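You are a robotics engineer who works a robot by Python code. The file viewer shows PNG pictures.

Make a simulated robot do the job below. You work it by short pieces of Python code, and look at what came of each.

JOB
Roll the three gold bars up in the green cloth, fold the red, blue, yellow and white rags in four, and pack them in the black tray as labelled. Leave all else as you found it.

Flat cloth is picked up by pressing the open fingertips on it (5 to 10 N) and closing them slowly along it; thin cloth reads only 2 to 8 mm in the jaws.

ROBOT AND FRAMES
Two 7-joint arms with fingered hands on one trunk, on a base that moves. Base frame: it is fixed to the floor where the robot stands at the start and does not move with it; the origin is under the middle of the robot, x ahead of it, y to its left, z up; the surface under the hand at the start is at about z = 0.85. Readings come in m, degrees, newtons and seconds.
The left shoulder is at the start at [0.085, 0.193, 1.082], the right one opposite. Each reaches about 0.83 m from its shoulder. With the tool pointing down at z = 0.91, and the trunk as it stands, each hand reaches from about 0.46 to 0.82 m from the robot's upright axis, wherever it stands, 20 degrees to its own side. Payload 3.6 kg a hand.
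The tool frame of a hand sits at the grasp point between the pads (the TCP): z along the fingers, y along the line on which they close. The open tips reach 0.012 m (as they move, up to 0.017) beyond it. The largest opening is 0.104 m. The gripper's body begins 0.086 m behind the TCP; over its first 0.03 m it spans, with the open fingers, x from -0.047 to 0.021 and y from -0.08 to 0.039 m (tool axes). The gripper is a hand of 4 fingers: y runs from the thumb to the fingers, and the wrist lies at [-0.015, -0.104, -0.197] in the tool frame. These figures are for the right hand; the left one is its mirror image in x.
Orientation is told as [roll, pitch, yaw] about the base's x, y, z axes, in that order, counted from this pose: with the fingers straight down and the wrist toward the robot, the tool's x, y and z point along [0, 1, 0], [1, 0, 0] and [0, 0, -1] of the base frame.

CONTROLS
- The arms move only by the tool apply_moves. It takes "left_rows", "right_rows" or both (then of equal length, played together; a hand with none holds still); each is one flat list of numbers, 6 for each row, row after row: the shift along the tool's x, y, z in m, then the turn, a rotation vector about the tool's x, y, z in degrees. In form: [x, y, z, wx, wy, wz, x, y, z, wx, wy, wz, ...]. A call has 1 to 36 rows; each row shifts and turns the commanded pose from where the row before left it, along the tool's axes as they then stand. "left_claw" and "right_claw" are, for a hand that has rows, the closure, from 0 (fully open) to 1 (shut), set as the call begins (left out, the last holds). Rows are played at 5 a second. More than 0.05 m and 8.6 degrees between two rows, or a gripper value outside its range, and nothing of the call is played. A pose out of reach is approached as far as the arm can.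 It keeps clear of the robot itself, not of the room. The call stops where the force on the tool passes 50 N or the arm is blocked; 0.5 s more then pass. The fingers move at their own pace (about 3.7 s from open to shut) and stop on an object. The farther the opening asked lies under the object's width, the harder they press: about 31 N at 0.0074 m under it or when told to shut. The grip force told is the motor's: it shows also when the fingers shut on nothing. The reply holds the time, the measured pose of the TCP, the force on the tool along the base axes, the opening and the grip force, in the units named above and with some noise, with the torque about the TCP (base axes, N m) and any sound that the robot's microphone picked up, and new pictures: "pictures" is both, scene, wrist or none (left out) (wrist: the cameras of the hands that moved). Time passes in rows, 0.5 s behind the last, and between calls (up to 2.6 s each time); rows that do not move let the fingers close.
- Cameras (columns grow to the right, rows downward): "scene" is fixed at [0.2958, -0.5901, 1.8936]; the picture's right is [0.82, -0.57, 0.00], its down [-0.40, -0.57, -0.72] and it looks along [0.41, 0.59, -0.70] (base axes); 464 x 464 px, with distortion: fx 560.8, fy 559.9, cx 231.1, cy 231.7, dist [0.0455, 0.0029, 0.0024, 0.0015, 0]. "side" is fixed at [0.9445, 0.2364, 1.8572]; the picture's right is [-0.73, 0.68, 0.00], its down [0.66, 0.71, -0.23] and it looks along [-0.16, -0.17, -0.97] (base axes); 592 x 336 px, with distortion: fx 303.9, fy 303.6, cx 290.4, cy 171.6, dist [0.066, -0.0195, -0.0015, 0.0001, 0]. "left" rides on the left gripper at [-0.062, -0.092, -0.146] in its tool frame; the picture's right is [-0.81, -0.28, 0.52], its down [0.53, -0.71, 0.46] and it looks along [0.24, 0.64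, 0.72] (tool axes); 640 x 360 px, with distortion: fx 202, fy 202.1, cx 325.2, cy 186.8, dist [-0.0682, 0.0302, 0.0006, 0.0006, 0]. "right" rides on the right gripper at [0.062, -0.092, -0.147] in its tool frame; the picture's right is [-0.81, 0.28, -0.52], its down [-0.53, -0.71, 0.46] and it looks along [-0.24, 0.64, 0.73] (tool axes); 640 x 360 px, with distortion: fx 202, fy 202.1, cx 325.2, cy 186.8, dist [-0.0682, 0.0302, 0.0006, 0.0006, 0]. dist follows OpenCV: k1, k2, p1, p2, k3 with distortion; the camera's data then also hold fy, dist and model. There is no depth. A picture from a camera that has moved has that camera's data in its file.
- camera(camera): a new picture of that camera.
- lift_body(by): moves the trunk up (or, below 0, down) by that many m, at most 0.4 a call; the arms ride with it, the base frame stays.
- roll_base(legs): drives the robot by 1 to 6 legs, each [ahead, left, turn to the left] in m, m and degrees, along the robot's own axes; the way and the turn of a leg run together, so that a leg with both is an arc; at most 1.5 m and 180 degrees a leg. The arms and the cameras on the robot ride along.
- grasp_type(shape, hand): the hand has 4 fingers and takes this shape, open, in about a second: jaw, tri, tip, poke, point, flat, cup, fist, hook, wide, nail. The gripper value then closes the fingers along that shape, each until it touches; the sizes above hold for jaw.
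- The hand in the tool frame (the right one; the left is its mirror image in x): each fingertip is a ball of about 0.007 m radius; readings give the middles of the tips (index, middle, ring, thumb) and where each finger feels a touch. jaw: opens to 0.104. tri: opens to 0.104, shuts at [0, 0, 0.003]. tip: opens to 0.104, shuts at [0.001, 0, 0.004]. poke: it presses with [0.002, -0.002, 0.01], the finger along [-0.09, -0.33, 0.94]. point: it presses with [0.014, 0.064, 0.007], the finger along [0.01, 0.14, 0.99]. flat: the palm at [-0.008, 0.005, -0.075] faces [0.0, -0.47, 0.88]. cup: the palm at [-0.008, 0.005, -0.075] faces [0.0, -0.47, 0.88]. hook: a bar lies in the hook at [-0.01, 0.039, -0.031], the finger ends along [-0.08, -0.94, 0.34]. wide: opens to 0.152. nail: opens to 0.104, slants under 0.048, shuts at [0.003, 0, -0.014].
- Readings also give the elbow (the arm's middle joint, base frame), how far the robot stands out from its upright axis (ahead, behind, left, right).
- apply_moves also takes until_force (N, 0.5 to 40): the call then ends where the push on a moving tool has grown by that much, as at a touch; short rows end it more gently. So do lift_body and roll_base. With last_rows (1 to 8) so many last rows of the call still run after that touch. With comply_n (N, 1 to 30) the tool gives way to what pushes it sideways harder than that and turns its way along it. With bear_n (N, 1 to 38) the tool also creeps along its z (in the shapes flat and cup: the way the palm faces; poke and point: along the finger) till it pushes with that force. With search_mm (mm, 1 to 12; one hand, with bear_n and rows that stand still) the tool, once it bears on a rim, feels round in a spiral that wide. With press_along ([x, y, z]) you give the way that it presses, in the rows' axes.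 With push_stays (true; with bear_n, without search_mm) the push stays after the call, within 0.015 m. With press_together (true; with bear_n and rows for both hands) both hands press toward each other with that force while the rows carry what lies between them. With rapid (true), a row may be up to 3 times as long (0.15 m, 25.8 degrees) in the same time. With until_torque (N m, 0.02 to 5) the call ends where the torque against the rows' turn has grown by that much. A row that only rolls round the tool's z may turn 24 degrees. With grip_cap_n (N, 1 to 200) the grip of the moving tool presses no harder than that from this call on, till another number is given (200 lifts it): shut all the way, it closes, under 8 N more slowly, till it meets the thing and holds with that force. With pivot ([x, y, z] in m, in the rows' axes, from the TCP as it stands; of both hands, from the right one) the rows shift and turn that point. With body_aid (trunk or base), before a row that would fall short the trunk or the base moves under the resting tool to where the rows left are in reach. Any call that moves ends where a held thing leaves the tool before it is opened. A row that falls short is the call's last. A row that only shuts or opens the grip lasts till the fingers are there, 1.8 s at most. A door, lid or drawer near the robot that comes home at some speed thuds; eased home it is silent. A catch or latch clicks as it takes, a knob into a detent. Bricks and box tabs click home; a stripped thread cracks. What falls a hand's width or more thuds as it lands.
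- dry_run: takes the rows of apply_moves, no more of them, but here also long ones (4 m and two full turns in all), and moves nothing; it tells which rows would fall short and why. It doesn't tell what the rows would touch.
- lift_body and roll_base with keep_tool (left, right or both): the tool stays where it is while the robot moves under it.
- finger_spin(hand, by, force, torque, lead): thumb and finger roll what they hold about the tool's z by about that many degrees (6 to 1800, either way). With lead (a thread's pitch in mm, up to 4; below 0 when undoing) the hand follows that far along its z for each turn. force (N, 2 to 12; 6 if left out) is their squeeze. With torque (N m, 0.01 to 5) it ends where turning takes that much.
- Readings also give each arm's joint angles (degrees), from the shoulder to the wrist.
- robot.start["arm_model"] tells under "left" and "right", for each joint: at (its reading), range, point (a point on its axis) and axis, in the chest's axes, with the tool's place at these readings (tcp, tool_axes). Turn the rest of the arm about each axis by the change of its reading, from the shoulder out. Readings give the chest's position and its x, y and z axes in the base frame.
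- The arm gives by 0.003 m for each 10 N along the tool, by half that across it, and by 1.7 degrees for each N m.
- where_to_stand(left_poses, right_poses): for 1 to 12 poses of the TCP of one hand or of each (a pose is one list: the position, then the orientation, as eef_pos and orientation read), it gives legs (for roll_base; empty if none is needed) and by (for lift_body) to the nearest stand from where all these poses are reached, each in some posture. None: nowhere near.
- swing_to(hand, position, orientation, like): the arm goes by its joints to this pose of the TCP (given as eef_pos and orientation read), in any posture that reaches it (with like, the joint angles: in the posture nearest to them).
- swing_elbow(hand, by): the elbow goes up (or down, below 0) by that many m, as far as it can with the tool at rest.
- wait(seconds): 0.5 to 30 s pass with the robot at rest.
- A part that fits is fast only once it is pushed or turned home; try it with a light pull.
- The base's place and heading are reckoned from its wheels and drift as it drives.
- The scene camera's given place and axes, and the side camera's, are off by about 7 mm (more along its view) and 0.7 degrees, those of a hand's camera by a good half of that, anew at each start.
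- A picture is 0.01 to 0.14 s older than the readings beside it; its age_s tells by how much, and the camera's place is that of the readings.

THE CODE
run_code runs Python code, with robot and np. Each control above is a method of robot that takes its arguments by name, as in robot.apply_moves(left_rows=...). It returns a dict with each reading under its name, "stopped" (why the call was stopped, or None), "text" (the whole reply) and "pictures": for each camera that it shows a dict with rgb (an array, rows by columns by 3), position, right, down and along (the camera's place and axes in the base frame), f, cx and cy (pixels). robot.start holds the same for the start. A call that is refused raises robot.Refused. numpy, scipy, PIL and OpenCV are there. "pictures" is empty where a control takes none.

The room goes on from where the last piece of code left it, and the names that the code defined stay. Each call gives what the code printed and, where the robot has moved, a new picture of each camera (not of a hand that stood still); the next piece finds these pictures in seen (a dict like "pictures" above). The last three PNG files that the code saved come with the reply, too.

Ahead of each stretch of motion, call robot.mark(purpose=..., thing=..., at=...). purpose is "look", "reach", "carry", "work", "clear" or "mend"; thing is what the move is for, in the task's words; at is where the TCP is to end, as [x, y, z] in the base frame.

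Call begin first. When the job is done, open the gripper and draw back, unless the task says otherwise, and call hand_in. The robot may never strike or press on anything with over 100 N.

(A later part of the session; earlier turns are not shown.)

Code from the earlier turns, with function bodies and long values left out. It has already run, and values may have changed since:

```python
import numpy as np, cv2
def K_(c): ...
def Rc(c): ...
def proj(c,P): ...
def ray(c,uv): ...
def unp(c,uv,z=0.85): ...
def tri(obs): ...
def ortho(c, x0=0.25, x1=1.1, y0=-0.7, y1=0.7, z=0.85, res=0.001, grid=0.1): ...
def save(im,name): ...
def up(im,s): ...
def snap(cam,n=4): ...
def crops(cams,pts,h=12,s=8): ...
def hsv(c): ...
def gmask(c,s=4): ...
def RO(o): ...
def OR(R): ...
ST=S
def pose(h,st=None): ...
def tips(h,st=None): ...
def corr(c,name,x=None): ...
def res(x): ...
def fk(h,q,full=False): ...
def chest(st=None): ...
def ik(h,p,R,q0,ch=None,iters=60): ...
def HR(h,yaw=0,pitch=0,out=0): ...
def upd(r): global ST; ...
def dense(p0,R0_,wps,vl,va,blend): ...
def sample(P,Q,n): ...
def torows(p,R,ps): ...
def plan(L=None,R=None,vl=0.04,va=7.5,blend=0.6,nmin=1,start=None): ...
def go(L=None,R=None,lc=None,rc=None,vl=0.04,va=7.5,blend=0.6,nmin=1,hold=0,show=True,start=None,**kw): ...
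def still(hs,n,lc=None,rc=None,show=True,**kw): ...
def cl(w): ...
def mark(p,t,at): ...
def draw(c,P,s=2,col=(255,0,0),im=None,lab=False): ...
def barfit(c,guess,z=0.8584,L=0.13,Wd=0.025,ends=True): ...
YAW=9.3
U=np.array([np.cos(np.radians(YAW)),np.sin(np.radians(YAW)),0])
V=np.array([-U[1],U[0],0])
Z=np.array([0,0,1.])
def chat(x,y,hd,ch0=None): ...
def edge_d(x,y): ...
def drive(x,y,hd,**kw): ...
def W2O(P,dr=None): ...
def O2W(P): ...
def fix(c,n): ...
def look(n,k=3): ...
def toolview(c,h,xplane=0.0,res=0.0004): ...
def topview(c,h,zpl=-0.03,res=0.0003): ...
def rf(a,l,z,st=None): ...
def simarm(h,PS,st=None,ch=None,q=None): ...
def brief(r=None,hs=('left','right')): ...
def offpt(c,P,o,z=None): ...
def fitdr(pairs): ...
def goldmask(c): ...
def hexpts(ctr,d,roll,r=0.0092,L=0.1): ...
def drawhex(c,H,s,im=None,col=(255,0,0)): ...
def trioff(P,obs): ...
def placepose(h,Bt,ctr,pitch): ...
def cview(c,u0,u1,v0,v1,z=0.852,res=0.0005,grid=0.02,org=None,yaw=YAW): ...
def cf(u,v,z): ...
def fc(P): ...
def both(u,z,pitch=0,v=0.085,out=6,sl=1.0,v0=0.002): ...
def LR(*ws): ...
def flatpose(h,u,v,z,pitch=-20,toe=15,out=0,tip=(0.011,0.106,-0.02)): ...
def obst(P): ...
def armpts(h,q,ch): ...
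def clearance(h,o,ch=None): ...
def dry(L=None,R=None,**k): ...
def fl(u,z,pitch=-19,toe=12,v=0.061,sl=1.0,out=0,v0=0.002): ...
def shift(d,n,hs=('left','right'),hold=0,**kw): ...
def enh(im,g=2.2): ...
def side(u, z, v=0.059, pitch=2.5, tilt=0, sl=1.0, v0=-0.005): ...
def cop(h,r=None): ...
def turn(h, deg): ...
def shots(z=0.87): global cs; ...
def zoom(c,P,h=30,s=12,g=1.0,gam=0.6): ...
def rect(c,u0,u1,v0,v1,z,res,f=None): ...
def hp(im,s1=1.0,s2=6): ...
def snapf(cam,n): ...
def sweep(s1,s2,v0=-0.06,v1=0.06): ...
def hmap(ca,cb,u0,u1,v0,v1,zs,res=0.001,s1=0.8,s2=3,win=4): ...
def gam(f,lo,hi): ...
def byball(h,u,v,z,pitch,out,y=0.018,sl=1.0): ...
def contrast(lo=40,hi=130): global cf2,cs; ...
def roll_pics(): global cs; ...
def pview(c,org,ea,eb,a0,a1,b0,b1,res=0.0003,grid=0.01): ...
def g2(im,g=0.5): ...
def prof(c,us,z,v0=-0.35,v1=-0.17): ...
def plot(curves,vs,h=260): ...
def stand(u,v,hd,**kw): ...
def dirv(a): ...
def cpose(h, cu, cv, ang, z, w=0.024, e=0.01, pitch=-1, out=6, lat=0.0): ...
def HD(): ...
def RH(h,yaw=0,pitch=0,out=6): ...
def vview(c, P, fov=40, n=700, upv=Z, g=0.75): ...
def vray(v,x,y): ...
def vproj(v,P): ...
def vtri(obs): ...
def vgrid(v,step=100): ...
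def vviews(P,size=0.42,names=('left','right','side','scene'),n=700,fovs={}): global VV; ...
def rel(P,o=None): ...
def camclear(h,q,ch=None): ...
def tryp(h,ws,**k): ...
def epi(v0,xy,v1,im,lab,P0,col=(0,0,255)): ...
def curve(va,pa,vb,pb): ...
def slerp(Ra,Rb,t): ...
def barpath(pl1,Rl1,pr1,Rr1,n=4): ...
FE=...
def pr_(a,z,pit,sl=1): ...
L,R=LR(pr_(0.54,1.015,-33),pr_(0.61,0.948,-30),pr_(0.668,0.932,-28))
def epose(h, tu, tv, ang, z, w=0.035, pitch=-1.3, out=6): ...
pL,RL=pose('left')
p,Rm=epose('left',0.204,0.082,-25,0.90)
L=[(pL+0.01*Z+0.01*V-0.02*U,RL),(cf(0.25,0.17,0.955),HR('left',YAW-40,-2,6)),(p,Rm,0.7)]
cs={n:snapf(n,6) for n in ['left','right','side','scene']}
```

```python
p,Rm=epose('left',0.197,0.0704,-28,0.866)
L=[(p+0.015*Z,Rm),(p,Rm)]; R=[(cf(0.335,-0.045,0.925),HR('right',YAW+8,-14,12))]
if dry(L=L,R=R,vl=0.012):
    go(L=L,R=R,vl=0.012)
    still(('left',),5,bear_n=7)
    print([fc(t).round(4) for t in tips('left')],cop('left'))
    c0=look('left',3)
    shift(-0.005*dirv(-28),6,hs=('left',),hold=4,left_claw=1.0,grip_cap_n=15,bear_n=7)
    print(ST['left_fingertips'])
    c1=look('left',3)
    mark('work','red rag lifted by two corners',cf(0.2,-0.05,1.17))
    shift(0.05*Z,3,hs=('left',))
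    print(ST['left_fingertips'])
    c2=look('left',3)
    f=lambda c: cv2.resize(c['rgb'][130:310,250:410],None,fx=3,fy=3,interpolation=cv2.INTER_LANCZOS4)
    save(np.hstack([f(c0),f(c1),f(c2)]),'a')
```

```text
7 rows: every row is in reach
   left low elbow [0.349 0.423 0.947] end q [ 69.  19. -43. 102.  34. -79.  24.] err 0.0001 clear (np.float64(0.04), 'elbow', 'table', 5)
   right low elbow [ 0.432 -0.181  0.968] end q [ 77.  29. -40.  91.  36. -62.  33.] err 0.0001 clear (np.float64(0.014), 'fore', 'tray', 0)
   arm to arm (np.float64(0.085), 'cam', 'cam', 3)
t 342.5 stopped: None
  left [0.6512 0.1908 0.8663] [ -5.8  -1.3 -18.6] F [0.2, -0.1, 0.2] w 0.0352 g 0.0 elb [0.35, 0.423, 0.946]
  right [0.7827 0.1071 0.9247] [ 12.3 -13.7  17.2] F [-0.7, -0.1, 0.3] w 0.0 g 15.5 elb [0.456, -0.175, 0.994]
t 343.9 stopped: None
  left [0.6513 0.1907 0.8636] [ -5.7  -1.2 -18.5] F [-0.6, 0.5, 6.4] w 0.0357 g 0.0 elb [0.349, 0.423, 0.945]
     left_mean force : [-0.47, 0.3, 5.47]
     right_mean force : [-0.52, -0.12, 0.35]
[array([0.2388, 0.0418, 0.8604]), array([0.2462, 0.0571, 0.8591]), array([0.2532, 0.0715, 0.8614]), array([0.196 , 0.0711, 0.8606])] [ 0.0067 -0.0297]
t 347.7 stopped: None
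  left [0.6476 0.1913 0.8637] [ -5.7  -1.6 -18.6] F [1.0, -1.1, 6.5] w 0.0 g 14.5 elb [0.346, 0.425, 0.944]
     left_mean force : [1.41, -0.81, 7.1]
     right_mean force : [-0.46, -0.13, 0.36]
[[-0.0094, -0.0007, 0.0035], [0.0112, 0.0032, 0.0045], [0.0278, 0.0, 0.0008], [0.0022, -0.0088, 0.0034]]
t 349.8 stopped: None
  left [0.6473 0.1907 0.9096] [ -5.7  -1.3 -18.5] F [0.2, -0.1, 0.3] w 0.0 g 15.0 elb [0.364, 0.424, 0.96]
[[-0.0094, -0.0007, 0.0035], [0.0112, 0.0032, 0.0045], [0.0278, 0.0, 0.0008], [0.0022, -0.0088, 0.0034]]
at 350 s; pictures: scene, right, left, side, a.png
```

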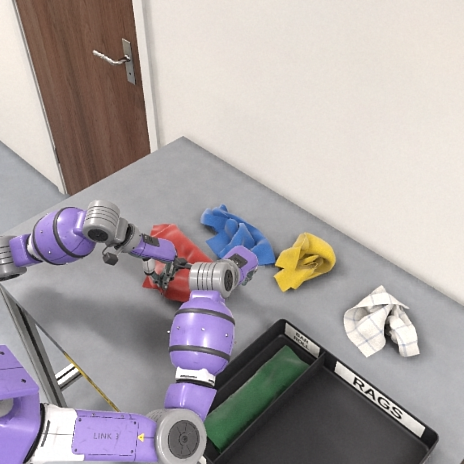

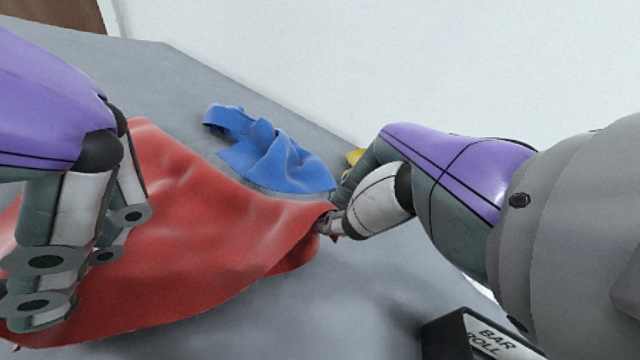

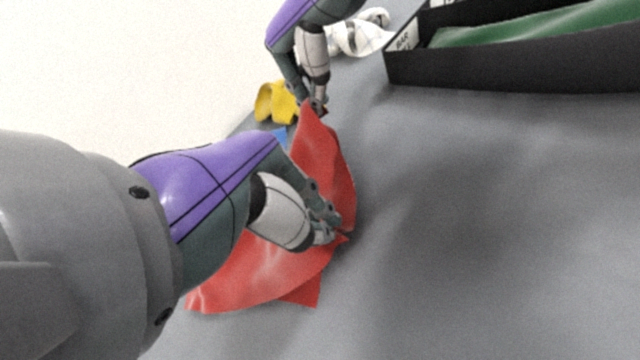

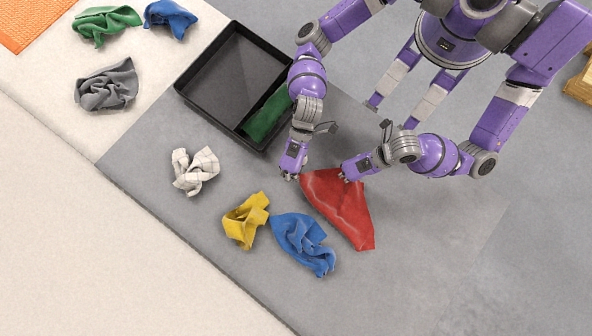

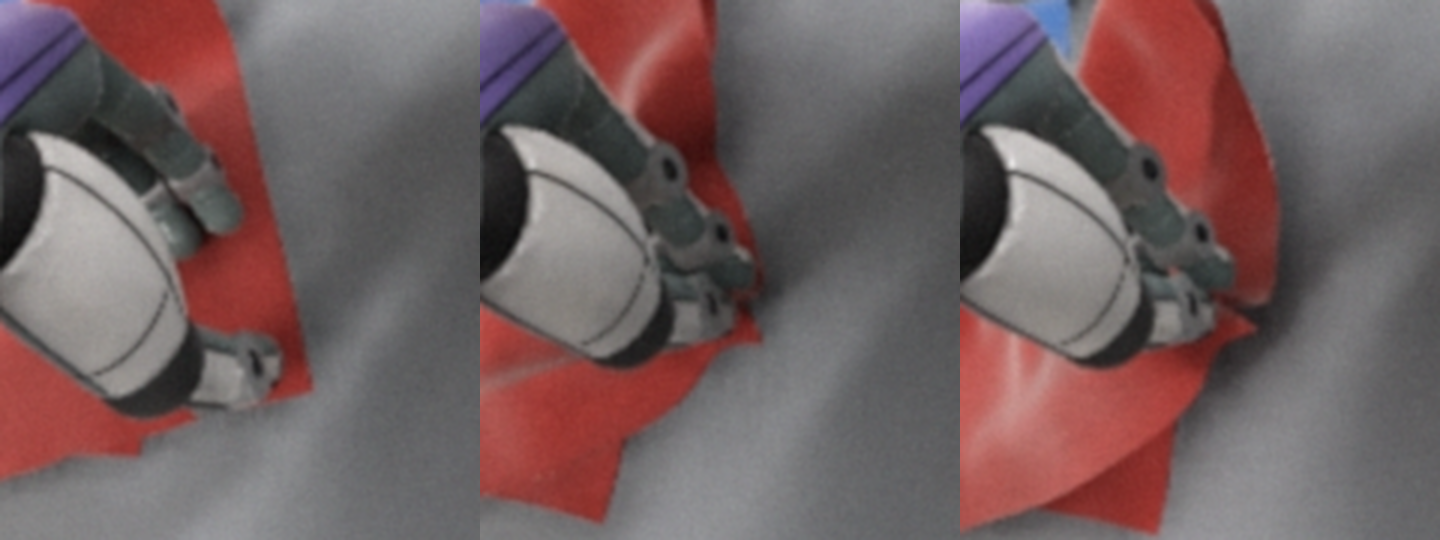

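```python
print(np.linalg.norm(pose('left')[0]-pose('right')[0]))
L,R=barpath(cf(0.21,0.135,1.18),HR('left',YAW-70,-8,6),cf(0.21,-0.05,1.175),HR('right',YAW+12,-12,2))
if dry(L=L,R=R,vl=0.028):
    go(L=L,R=R,vl=0.028,hold=3)
cs={n:snapf(n,4) for n in ['left','right','side','scene']}
P=(pose('left')[0]+pose('right')[0])/2-0.13*Z
vviews(P,size=0.5,names=('side','scene'))
save(np.hstack([vgrid(VV['side']),vgrid(VV['scene'])]),'b')
```

```text
0.16076644550402924
13 rows: every row is in reach
   left low elbow [0.365 0.424 0.961] end q [ 107.   20.  -23.   82.   84. -107.  -14.] err 0.0 clear (np.float64(0.054), 'elbow', 'table', 0)
   right low elbow [ 0.456 -0.175  0.995] end q [ 106.   31.  -35.  113.   54. -107.   42.] err 0.0003 clear (np.float64(0.042), 'elbow', 'tray', 0)
   arm to arm (np.float64(0.085), 'cam', 'cam', 0)
t 353.7 stopped: None
  left [0.6302 0.2651 1.1801] [ -5.9  -8.  -60.9] F [0.1, 0.1, 0.1] w 0.0 g 15.2 elb [0.423, 0.467, 1.138]
  right [0.6601 0.0816 1.1748] [  1.9 -12.2  21.2] F [-0.6, 0.0, 0.1] w 0.0 g 15.4 elb [0.499, -0.197, 1.145]
     left_mean force : [0.08, 0.04, 0.28]
     right_mean force : [-0.62, 0.13, 0.16]
at 356 s; pictures: scene, right, left, side, b.png
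```

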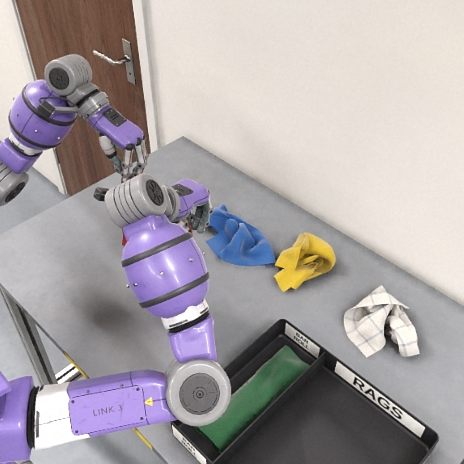

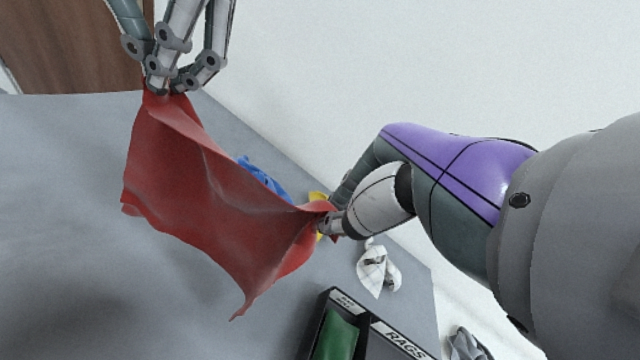

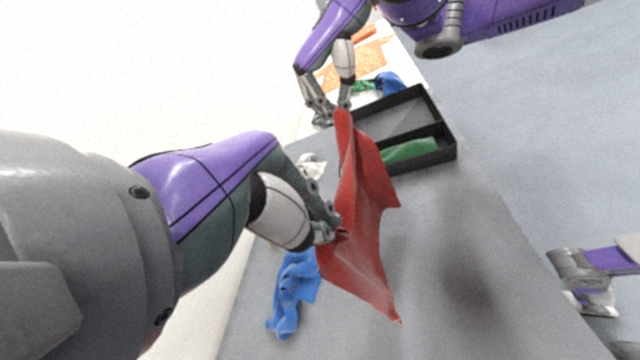

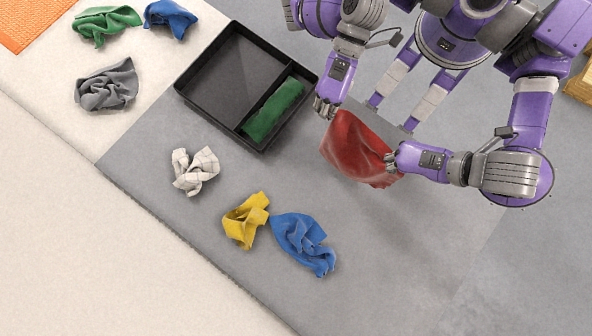

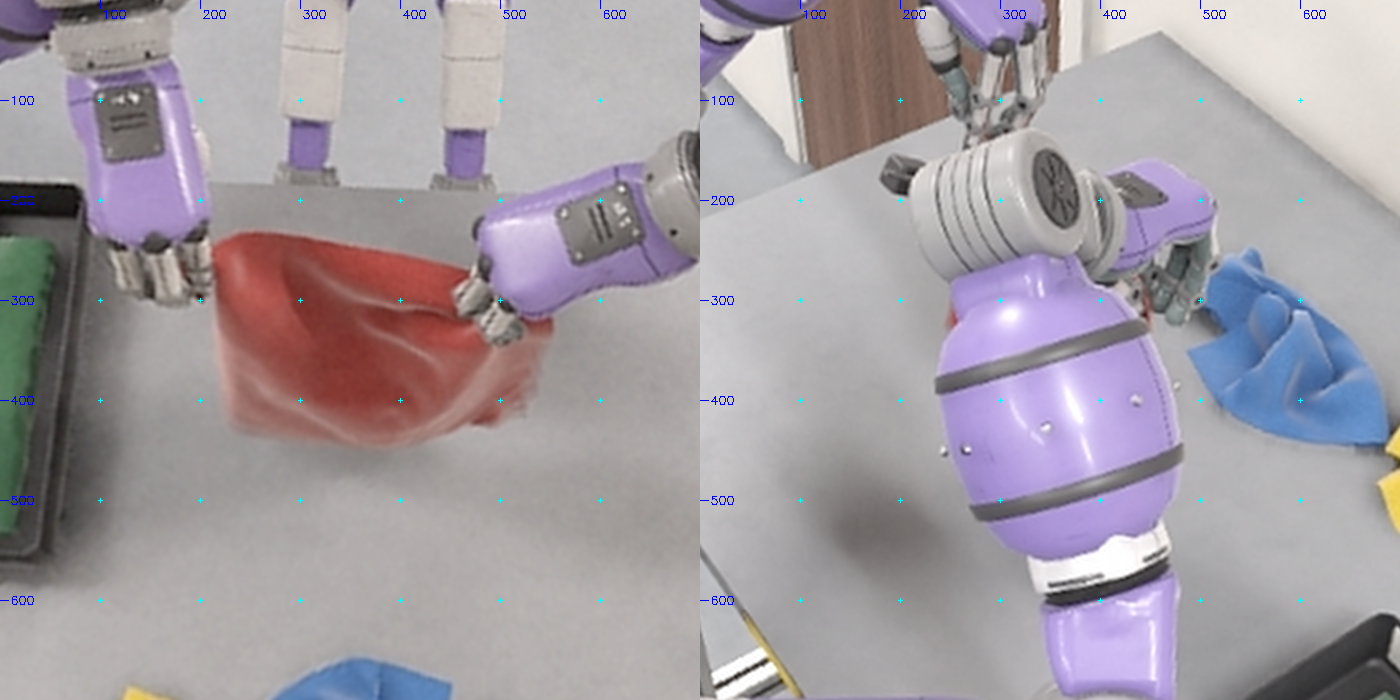

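```python
pa,e=tri([(cs['right'],(122,211)),(cs['left'],(401,322))]); print('A',fc(pa),e)
pd,e=tri([(cs['right'],(230,320)),(cs['left'],(400,206))]); print('D',fc(pd),e,np.linalg.norm(pa-pd))
shift({'left':0.008*V,'right':-0.008*V},3,hold=3)
cs={n:snapf(n,4) for n in ['left','right','side']}
save(np.hstack([cv2.resize(cs['right']['rgb'][60:340,90:380],None,fx=2.6,fy=2.6,interpolation=cv2.INTER_LANCZOS4),cv2.resize(cs['left']['rgb'][70:350,260:450],None,fx=2.6,fy=2.6,interpolation=cv2.INTER_LANCZOS4)]),'a')
```

```text
A [0.1962 0.18   0.9369] [0.0018331900379411844, 0.0018331900379413093]
D [ 0.1745 -0.0517  0.91  ] [0.0006474146756057265, 0.0006474146756058599] 0.2343482456127134
t 358.2 stopped: None
  left [0.6293 0.2727 1.1798] [ -5.9  -8.  -60.9] F [0.5, -0.3, 0.5] w 0.0 g 15.3 elb [0.416, 0.48, 1.145]
  right [0.6613 0.0733 1.1746] [  1.9 -12.2  21.2] F [-0.4, 0.3, 0.1] w 0.0 g 15.0 elb [0.497, -0.203, 1.143]
     left_mean force : [0.33, -0.33, 0.37]
     right_mean force : [-0.49, 0.12, 0.0]
at 360 s; pictures: scene, right, left, side, a.png
```

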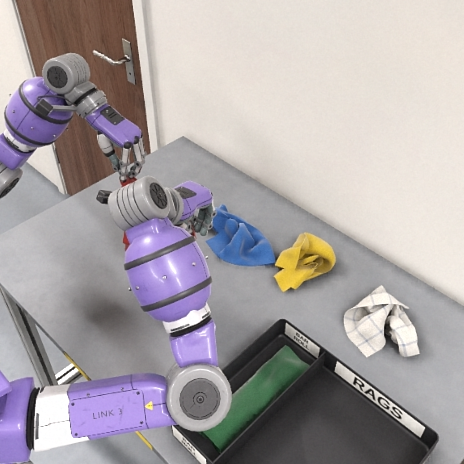

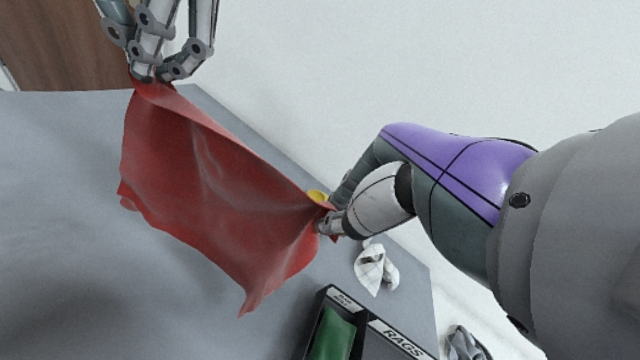

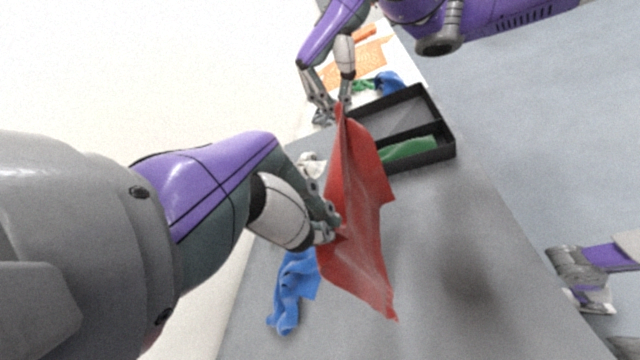

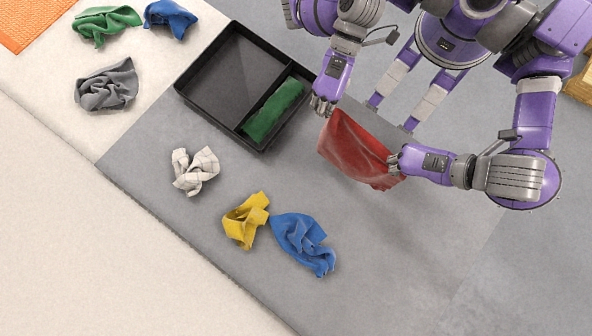

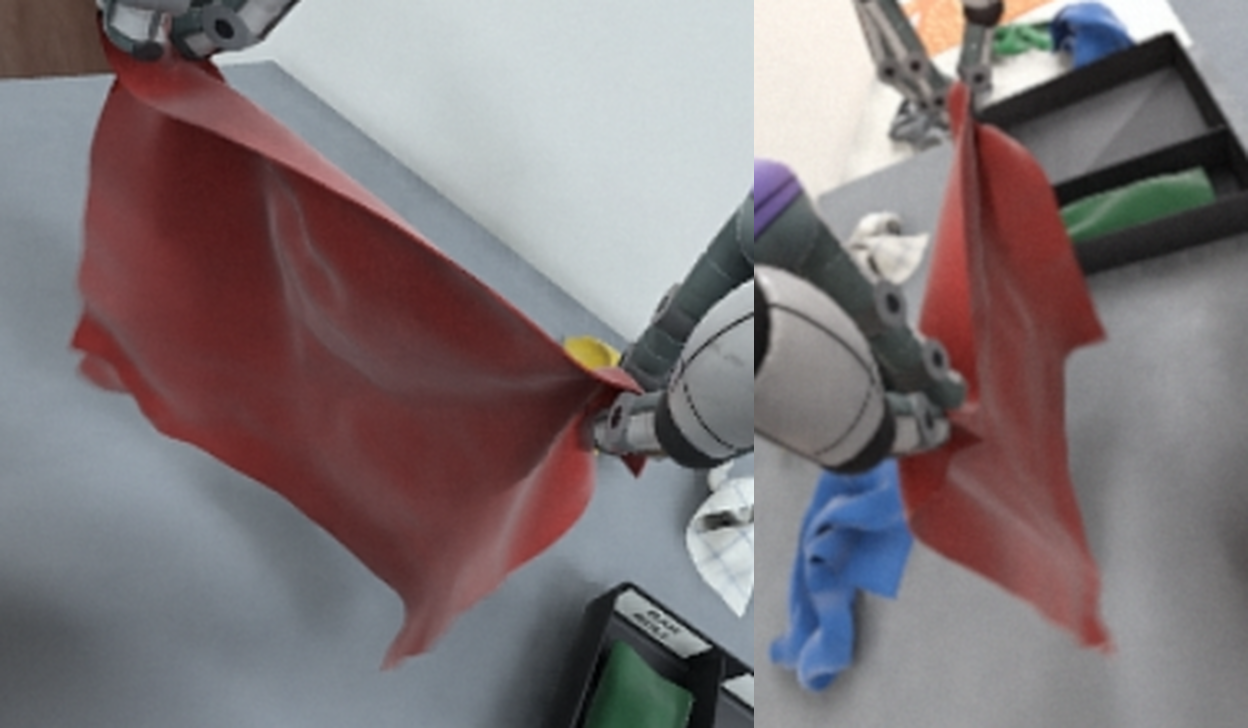

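```python
def sh(u,z,pit,ro,sl=1,vc=0.045,dz=0.008): return (cf(u,vc+0.1005,z-dz),HR('left',YAW-70,pit,6),sl),(cf(u,vc-0.1005,z),HR('right',YAW+12,pit-4,ro),sl)
L,R=LR(sh(0.16,1.16,-8,-15),sh(0.135,1.125,-8,-25),sh(0.165,1.09,-6,-25),sh(0.27,1.0,-4,-25),sh(0.345,0.965,-3,-25))
mark('work','lower half of the red rag laid flat',R[-1][0])
ok=dry(L=L,R=R,vl=0.02)
print(tryp('right',R,vl=0.02),tryp('left',L,vl=0.02))
```

```text
22 rows: every row is in reach
   left low elbow [0.393 0.485 1.061] end q [105.  12. -42.  32.  81. -84. -56.] err 0.0002 clear (np.float64(0.154), 'elbow', 'table', 14)
   right low elbow [ 0.517 -0.139  1.135] end q [113.  26. -86.  86.  36. -78.  45.] err 0.0002 clear (np.float64(0.165), 'bulb', 'tray', 21)
   arm to arm (np.float64(0.145), 'cam', 'cam', 19)
('err 0.0002 0.0', array([113.,  26., -86.,  86.,  36., -78.,  45.]), 'elb', array([ 0.36, -0.31,  1.14]), 'cam', np.float64(0.082), (np.float64(0.165), 'bulb', 'tray', 21)) ('err 0.0002 0.0', array([105.,  12., -42.,  32.,  81., -84., -56.]), 'elb', array([0.38, 0.24, 1.11]), 'cam', np.float64(0.003), (np.float64(0.154), 'elbow', 'table', 14))
at 361 s; pictures: scene, side
```

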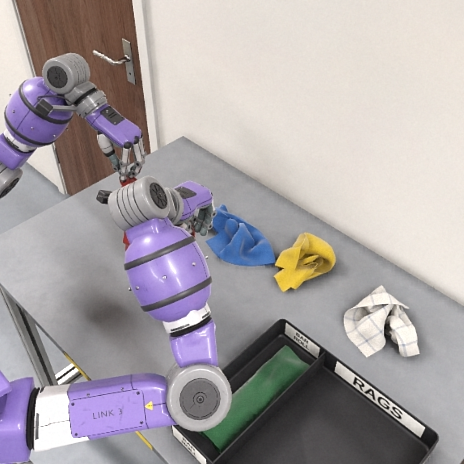

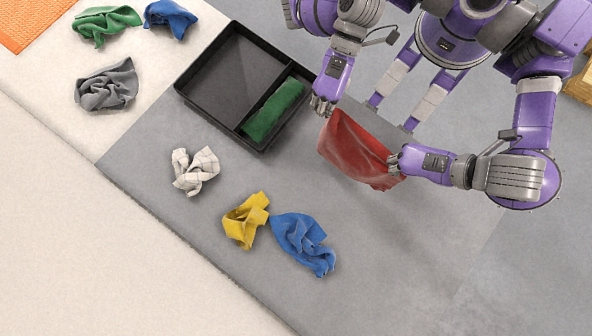

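```python
def sh(u,z,pit,ro,sl=1,vc=0.045,dz=0.008,ly=-70): return (cf(u,vc+0.1005,z-dz),HR('left',YAW+ly,pit,6),sl),(cf(u,vc-0.1005,z),HR('right',YAW+12,pit-4,ro),sl)
L,R=LR(sh(0.16,1.16,-8,-15),sh(0.135,1.125,-8,-25),sh(0.165,1.09,-6,-25),sh(0.27,1.0,-6,-25,ly=-65),sh(0.345,0.965,-6,-25,ly=-58))
go(L=L,R=R,vl=0.02)
cs={n:snapf(n,4) for n in ['left','right','side','scene']}
save(np.hstack([cview(cs[n],0.06,0.42,-0.14,0.24,z=0.853,res=0.0007) for n in ('left','side','scene')]),'a')
```

```text
t 368.4 stopped: None
  left [0.7618 0.2964 0.9566] [ -6.2  -6.  -48.5] F [-0.1, 0.2, 0.2] w 0.0 g 15.4 elb [0.426, 0.434, 1.072]
  right [0.7943 0.0986 0.9647] [-25.  -10.   21.3] F [-0.8, -0.3, 0.2] w 0.0 g 15.3 elb [0.516, -0.145, 1.146]
at 371 s; pictures: scene, right, left, side, a.png
```

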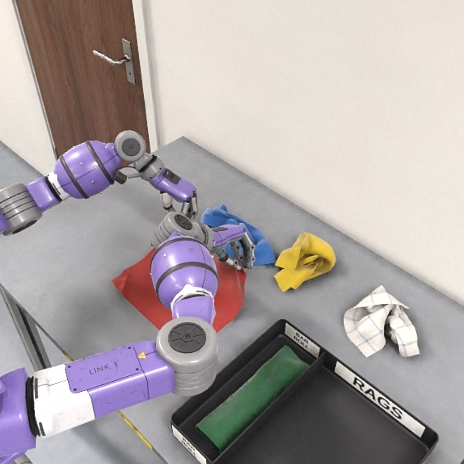

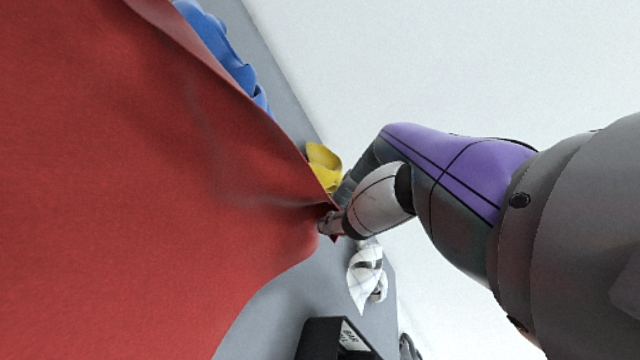

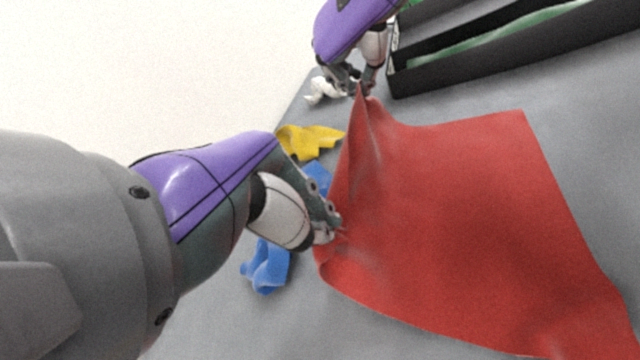

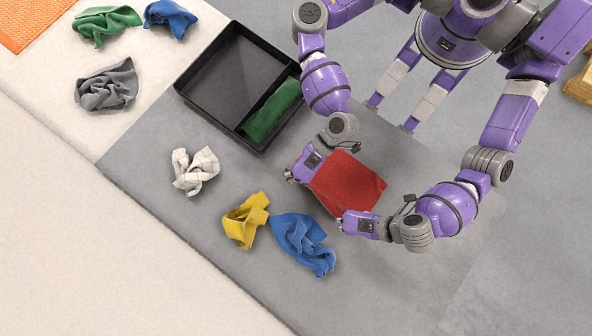

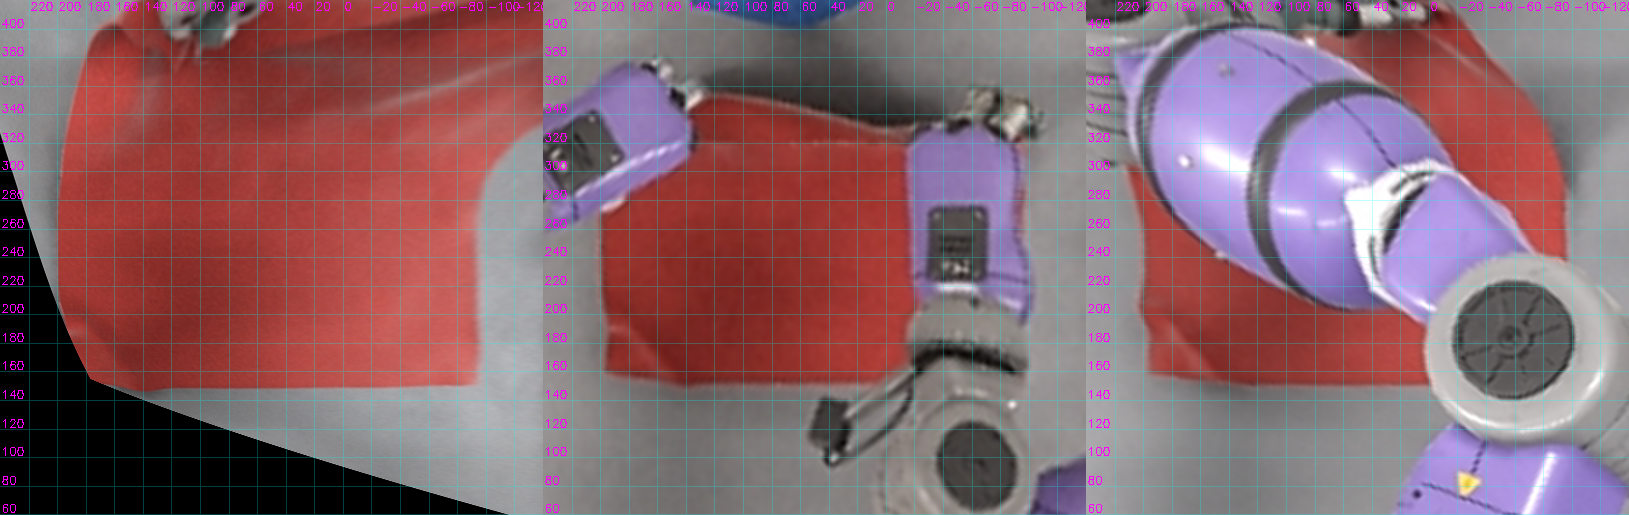

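```python
k=dict(vc=0.042,dz=0.0)
L,R=LR(sh(0.28,0.945,-4,-22,ly=-65,**k),sh(0.215,0.912,-2,-18,**k),sh(0.174,0.882,-1,-15,**k))
mark('work','red rag folded in half',R[-1][0])
if dry(L=L,R=R,vl=0.016):
    go(L=L,R=R,vl=0.016)
cs={n:snapf(n,4) for n in ['left','right','side','scene']}
save(np.hstack([cview(cs[n],0.10,0.34,-0.14,0.24,z=0.858,res=0.0005) for n in ('left','right')]),'a')
save(np.hstack([cview(cs[n],0.10,0.34,-0.14,0.24,z=0.858,res=0.0005) for n in ('side','scene')]),'b')
```

```text
15 rows: every row is in reach
   left low elbow [0.326 0.502 0.988] end q [ 72.  35. -40.  99.  77. -79. -25.] err 0.0002 clear (np.float64(0.082), 'elbow', 'table', 14)
   right low elbow [ 0.476 -0.229  1.103] end q [104.  44. -94. 125.  29. -84.  70.] err 0.0003 clear (np.float64(0.1), 'bulb', 'tray', 14)
   arm to arm (np.float64(0.131), 'cam', 'cam', 0)
t 374.5 stopped: None
  left [0.5944 0.265  0.8817] [ -6.2  -1.2 -60.6] F [0.1, -0.2, 0.3] w 0.0 g 15.0 elb [0.327, 0.503, 0.988]
  right [0.6262 0.067  0.8822] [-15.   -4.7  21.3] F [-0.8, -0.1, 0.4] w 0.0 g 15.1 elb [0.478, -0.229, 1.107]
at 375 s; pictures: scene, right, left, side, a.png, b.png
```

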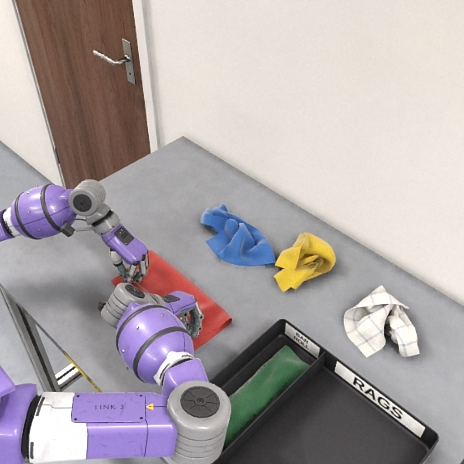

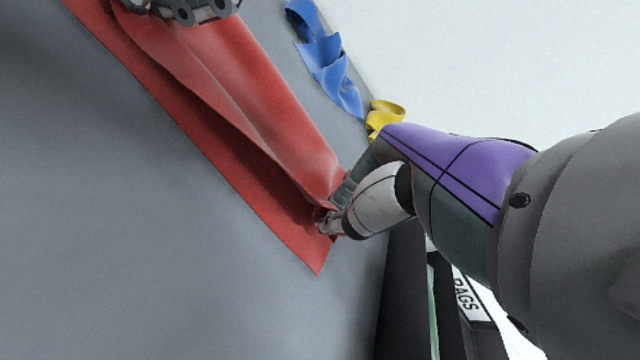

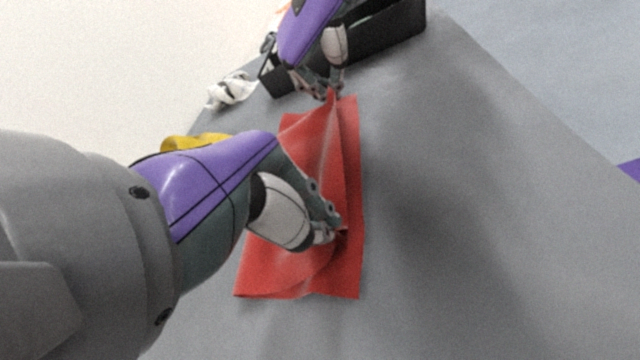

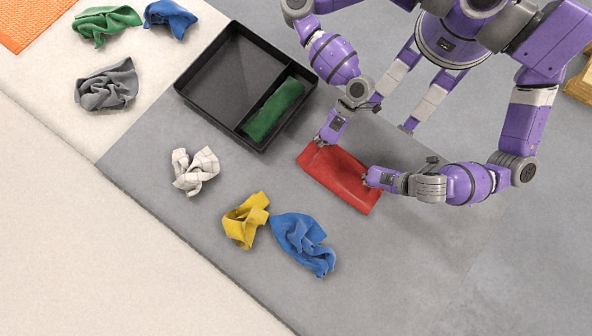

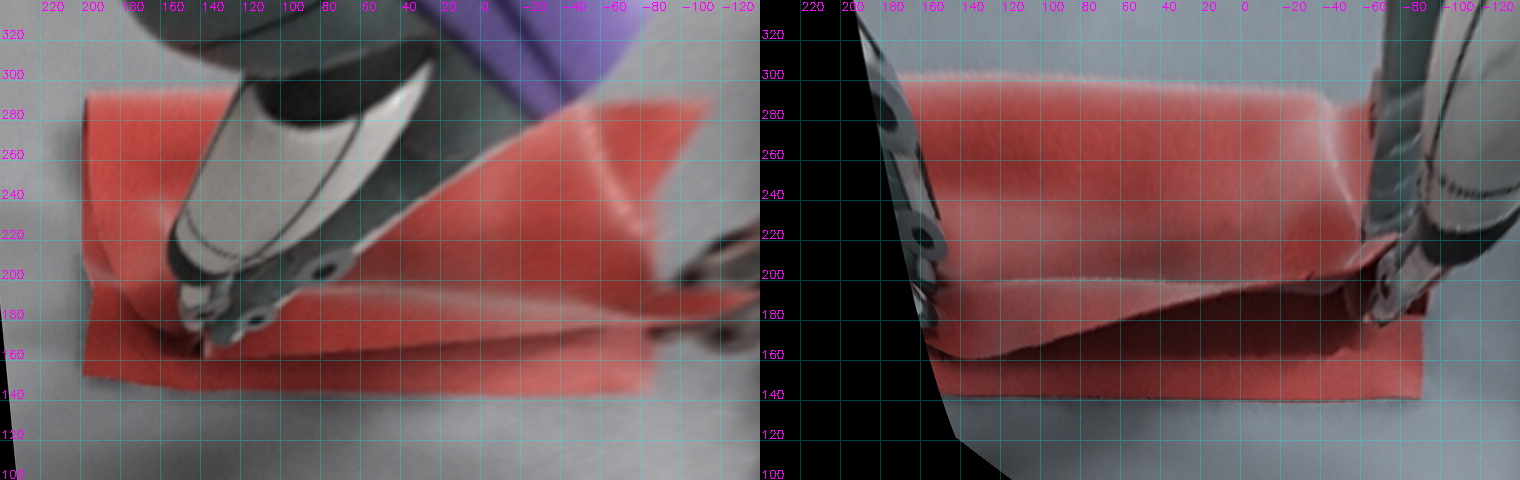

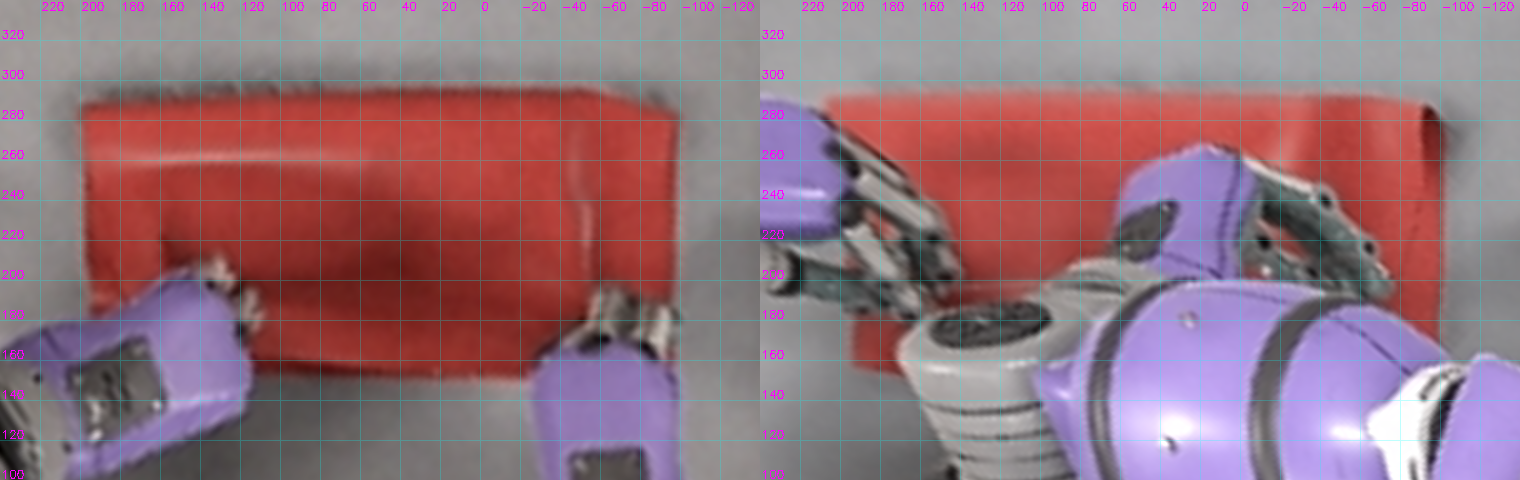

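```python
(pl,Rl),(pr,Rr)=pose('left'),pose('right')
mark('clear','corners of the red rag',pr+0.04*Z)
go(L=[(cf(0.169,0.1425,0.870),Rl)],R=[(cf(0.168,-0.059,0.871),Rr)],vl=0.007,show=False)
L=[(cf(0.165,0.156,0.870),Rl,0.4),(cf(0.160,0.168,0.872),Rl,0.6),(cf(0.16,0.168,0.925),Rl,2)]
R=[(cf(0.160,-0.062,0.871),Rr,0.3),(cf(0.143,-0.070,0.872),Rr,0.8),(cf(0.14,-0.07,0.925),HR('right',YAW+20,-2,-5),2)]
go(L=L,R=R,vl=0.008,lc=cl(0.035),rc=cl(0.035),blend=0.3)
cs={n:snapf(n,4) for n in ['left','right','side','scene']}
save(np.hstack([cview(cs[n],0.10,0.34,-0.14,0.24,z=0.856,res=0.0005) for n in ('left','right')]),'a')
save(np.hstack([cview(cs[n],0.10,0.34,-0.14,0.24,z=0.856,res=0.0005) for n in ('side','scene')]),'b')
```

```text
t 380.0 stopped: None
  left [0.5757 0.2884 0.925 ] [ -6.2  -1.2 -60.7] F [0.0, -0.4, 0.4] w 0.0345 g 0.0 elb [0.318, 0.525, 1.005]
  right [0.5939 0.0504 0.9246] [-5.  -2.  29.2] F [-0.6, 0.1, 0.3] w 0.0363 g 0.0 elb [0.44, -0.286, 1.135]
at 380 s; pictures: scene, right, left, side, a.png, b.png
```

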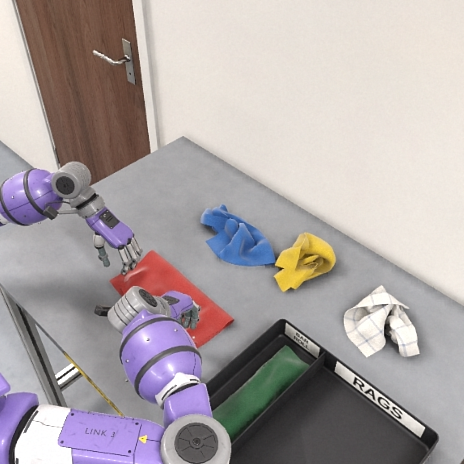

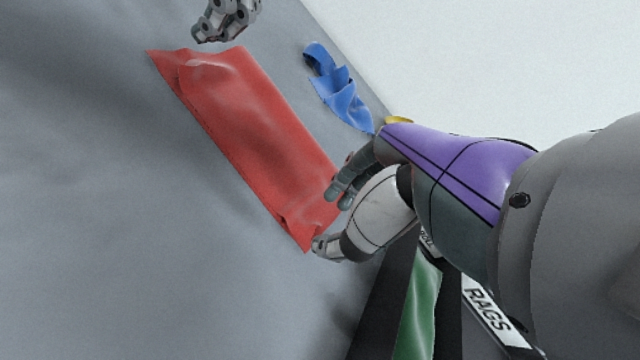

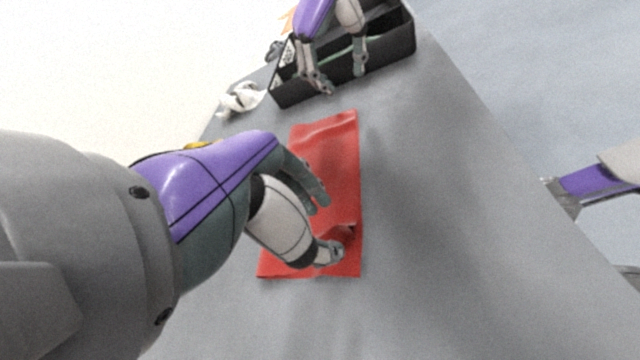

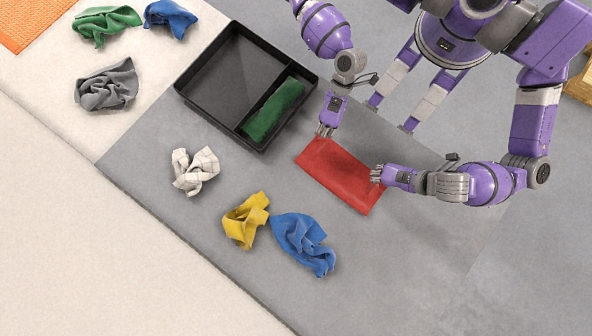

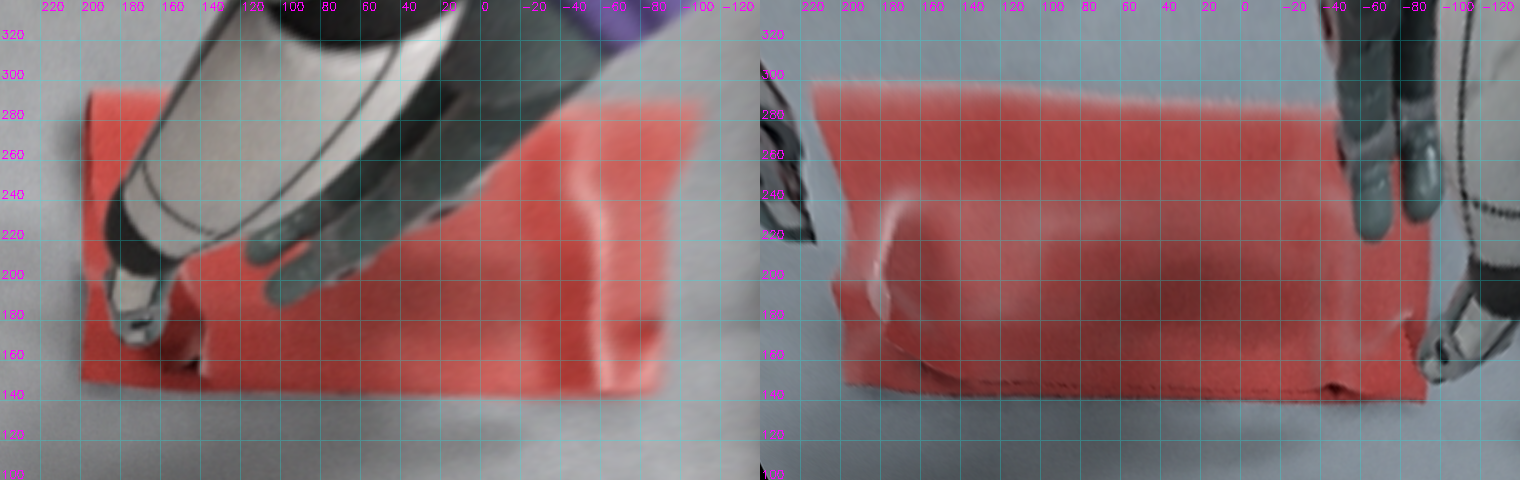

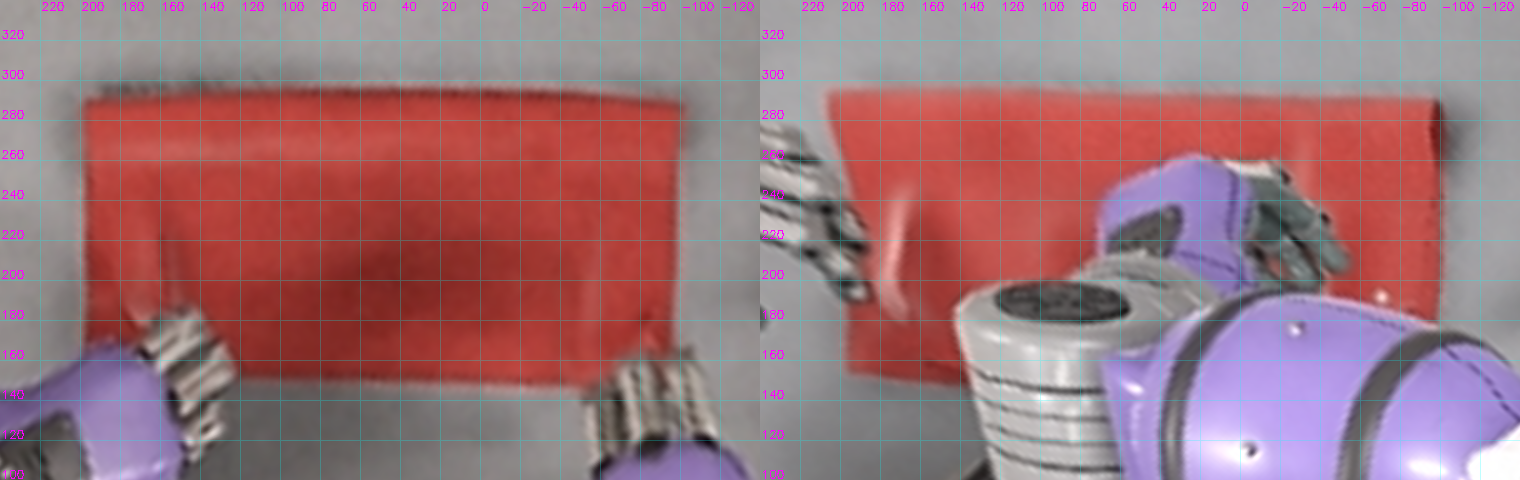

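```python
cs={n:snapf(n,16) for n in ['left','right']}
def zz(c,P,h=45,s=8,lo=20,hi=150):
    u,v=proj(c,np.array([P]))[0]; M=np.array([[s,0,(h-u)*s],[0,s,(h-v)*s]],float)
    im=cv2.warpAffine(c['f32'],M,(2*h*s,2*h*s),flags=cv2.INTER_LANCZOS4); g=im.mean(-1); m=g[h*s-150:h*s+150,h*s-150:h*s+150]
    return np.dstack([gam(g,np.percentile(m,1)-5,np.percentile(m,90)+15)]*3)
save(np.hstack([zz(cs['left'],cf(0.17,0.16,0.86)),zz(cs['right'],cf(0.17,0.16,0.86),h=36,s=10)]),'a')
save(np.hstack([zz(cs['left'],cf(0.17,-0.07,0.86),h=30,s=12),zz(cs['right'],cf(0.17,-0.07,0.86))]),'b')
```

```text
at 380 s; pictures: a.png, b.png
```

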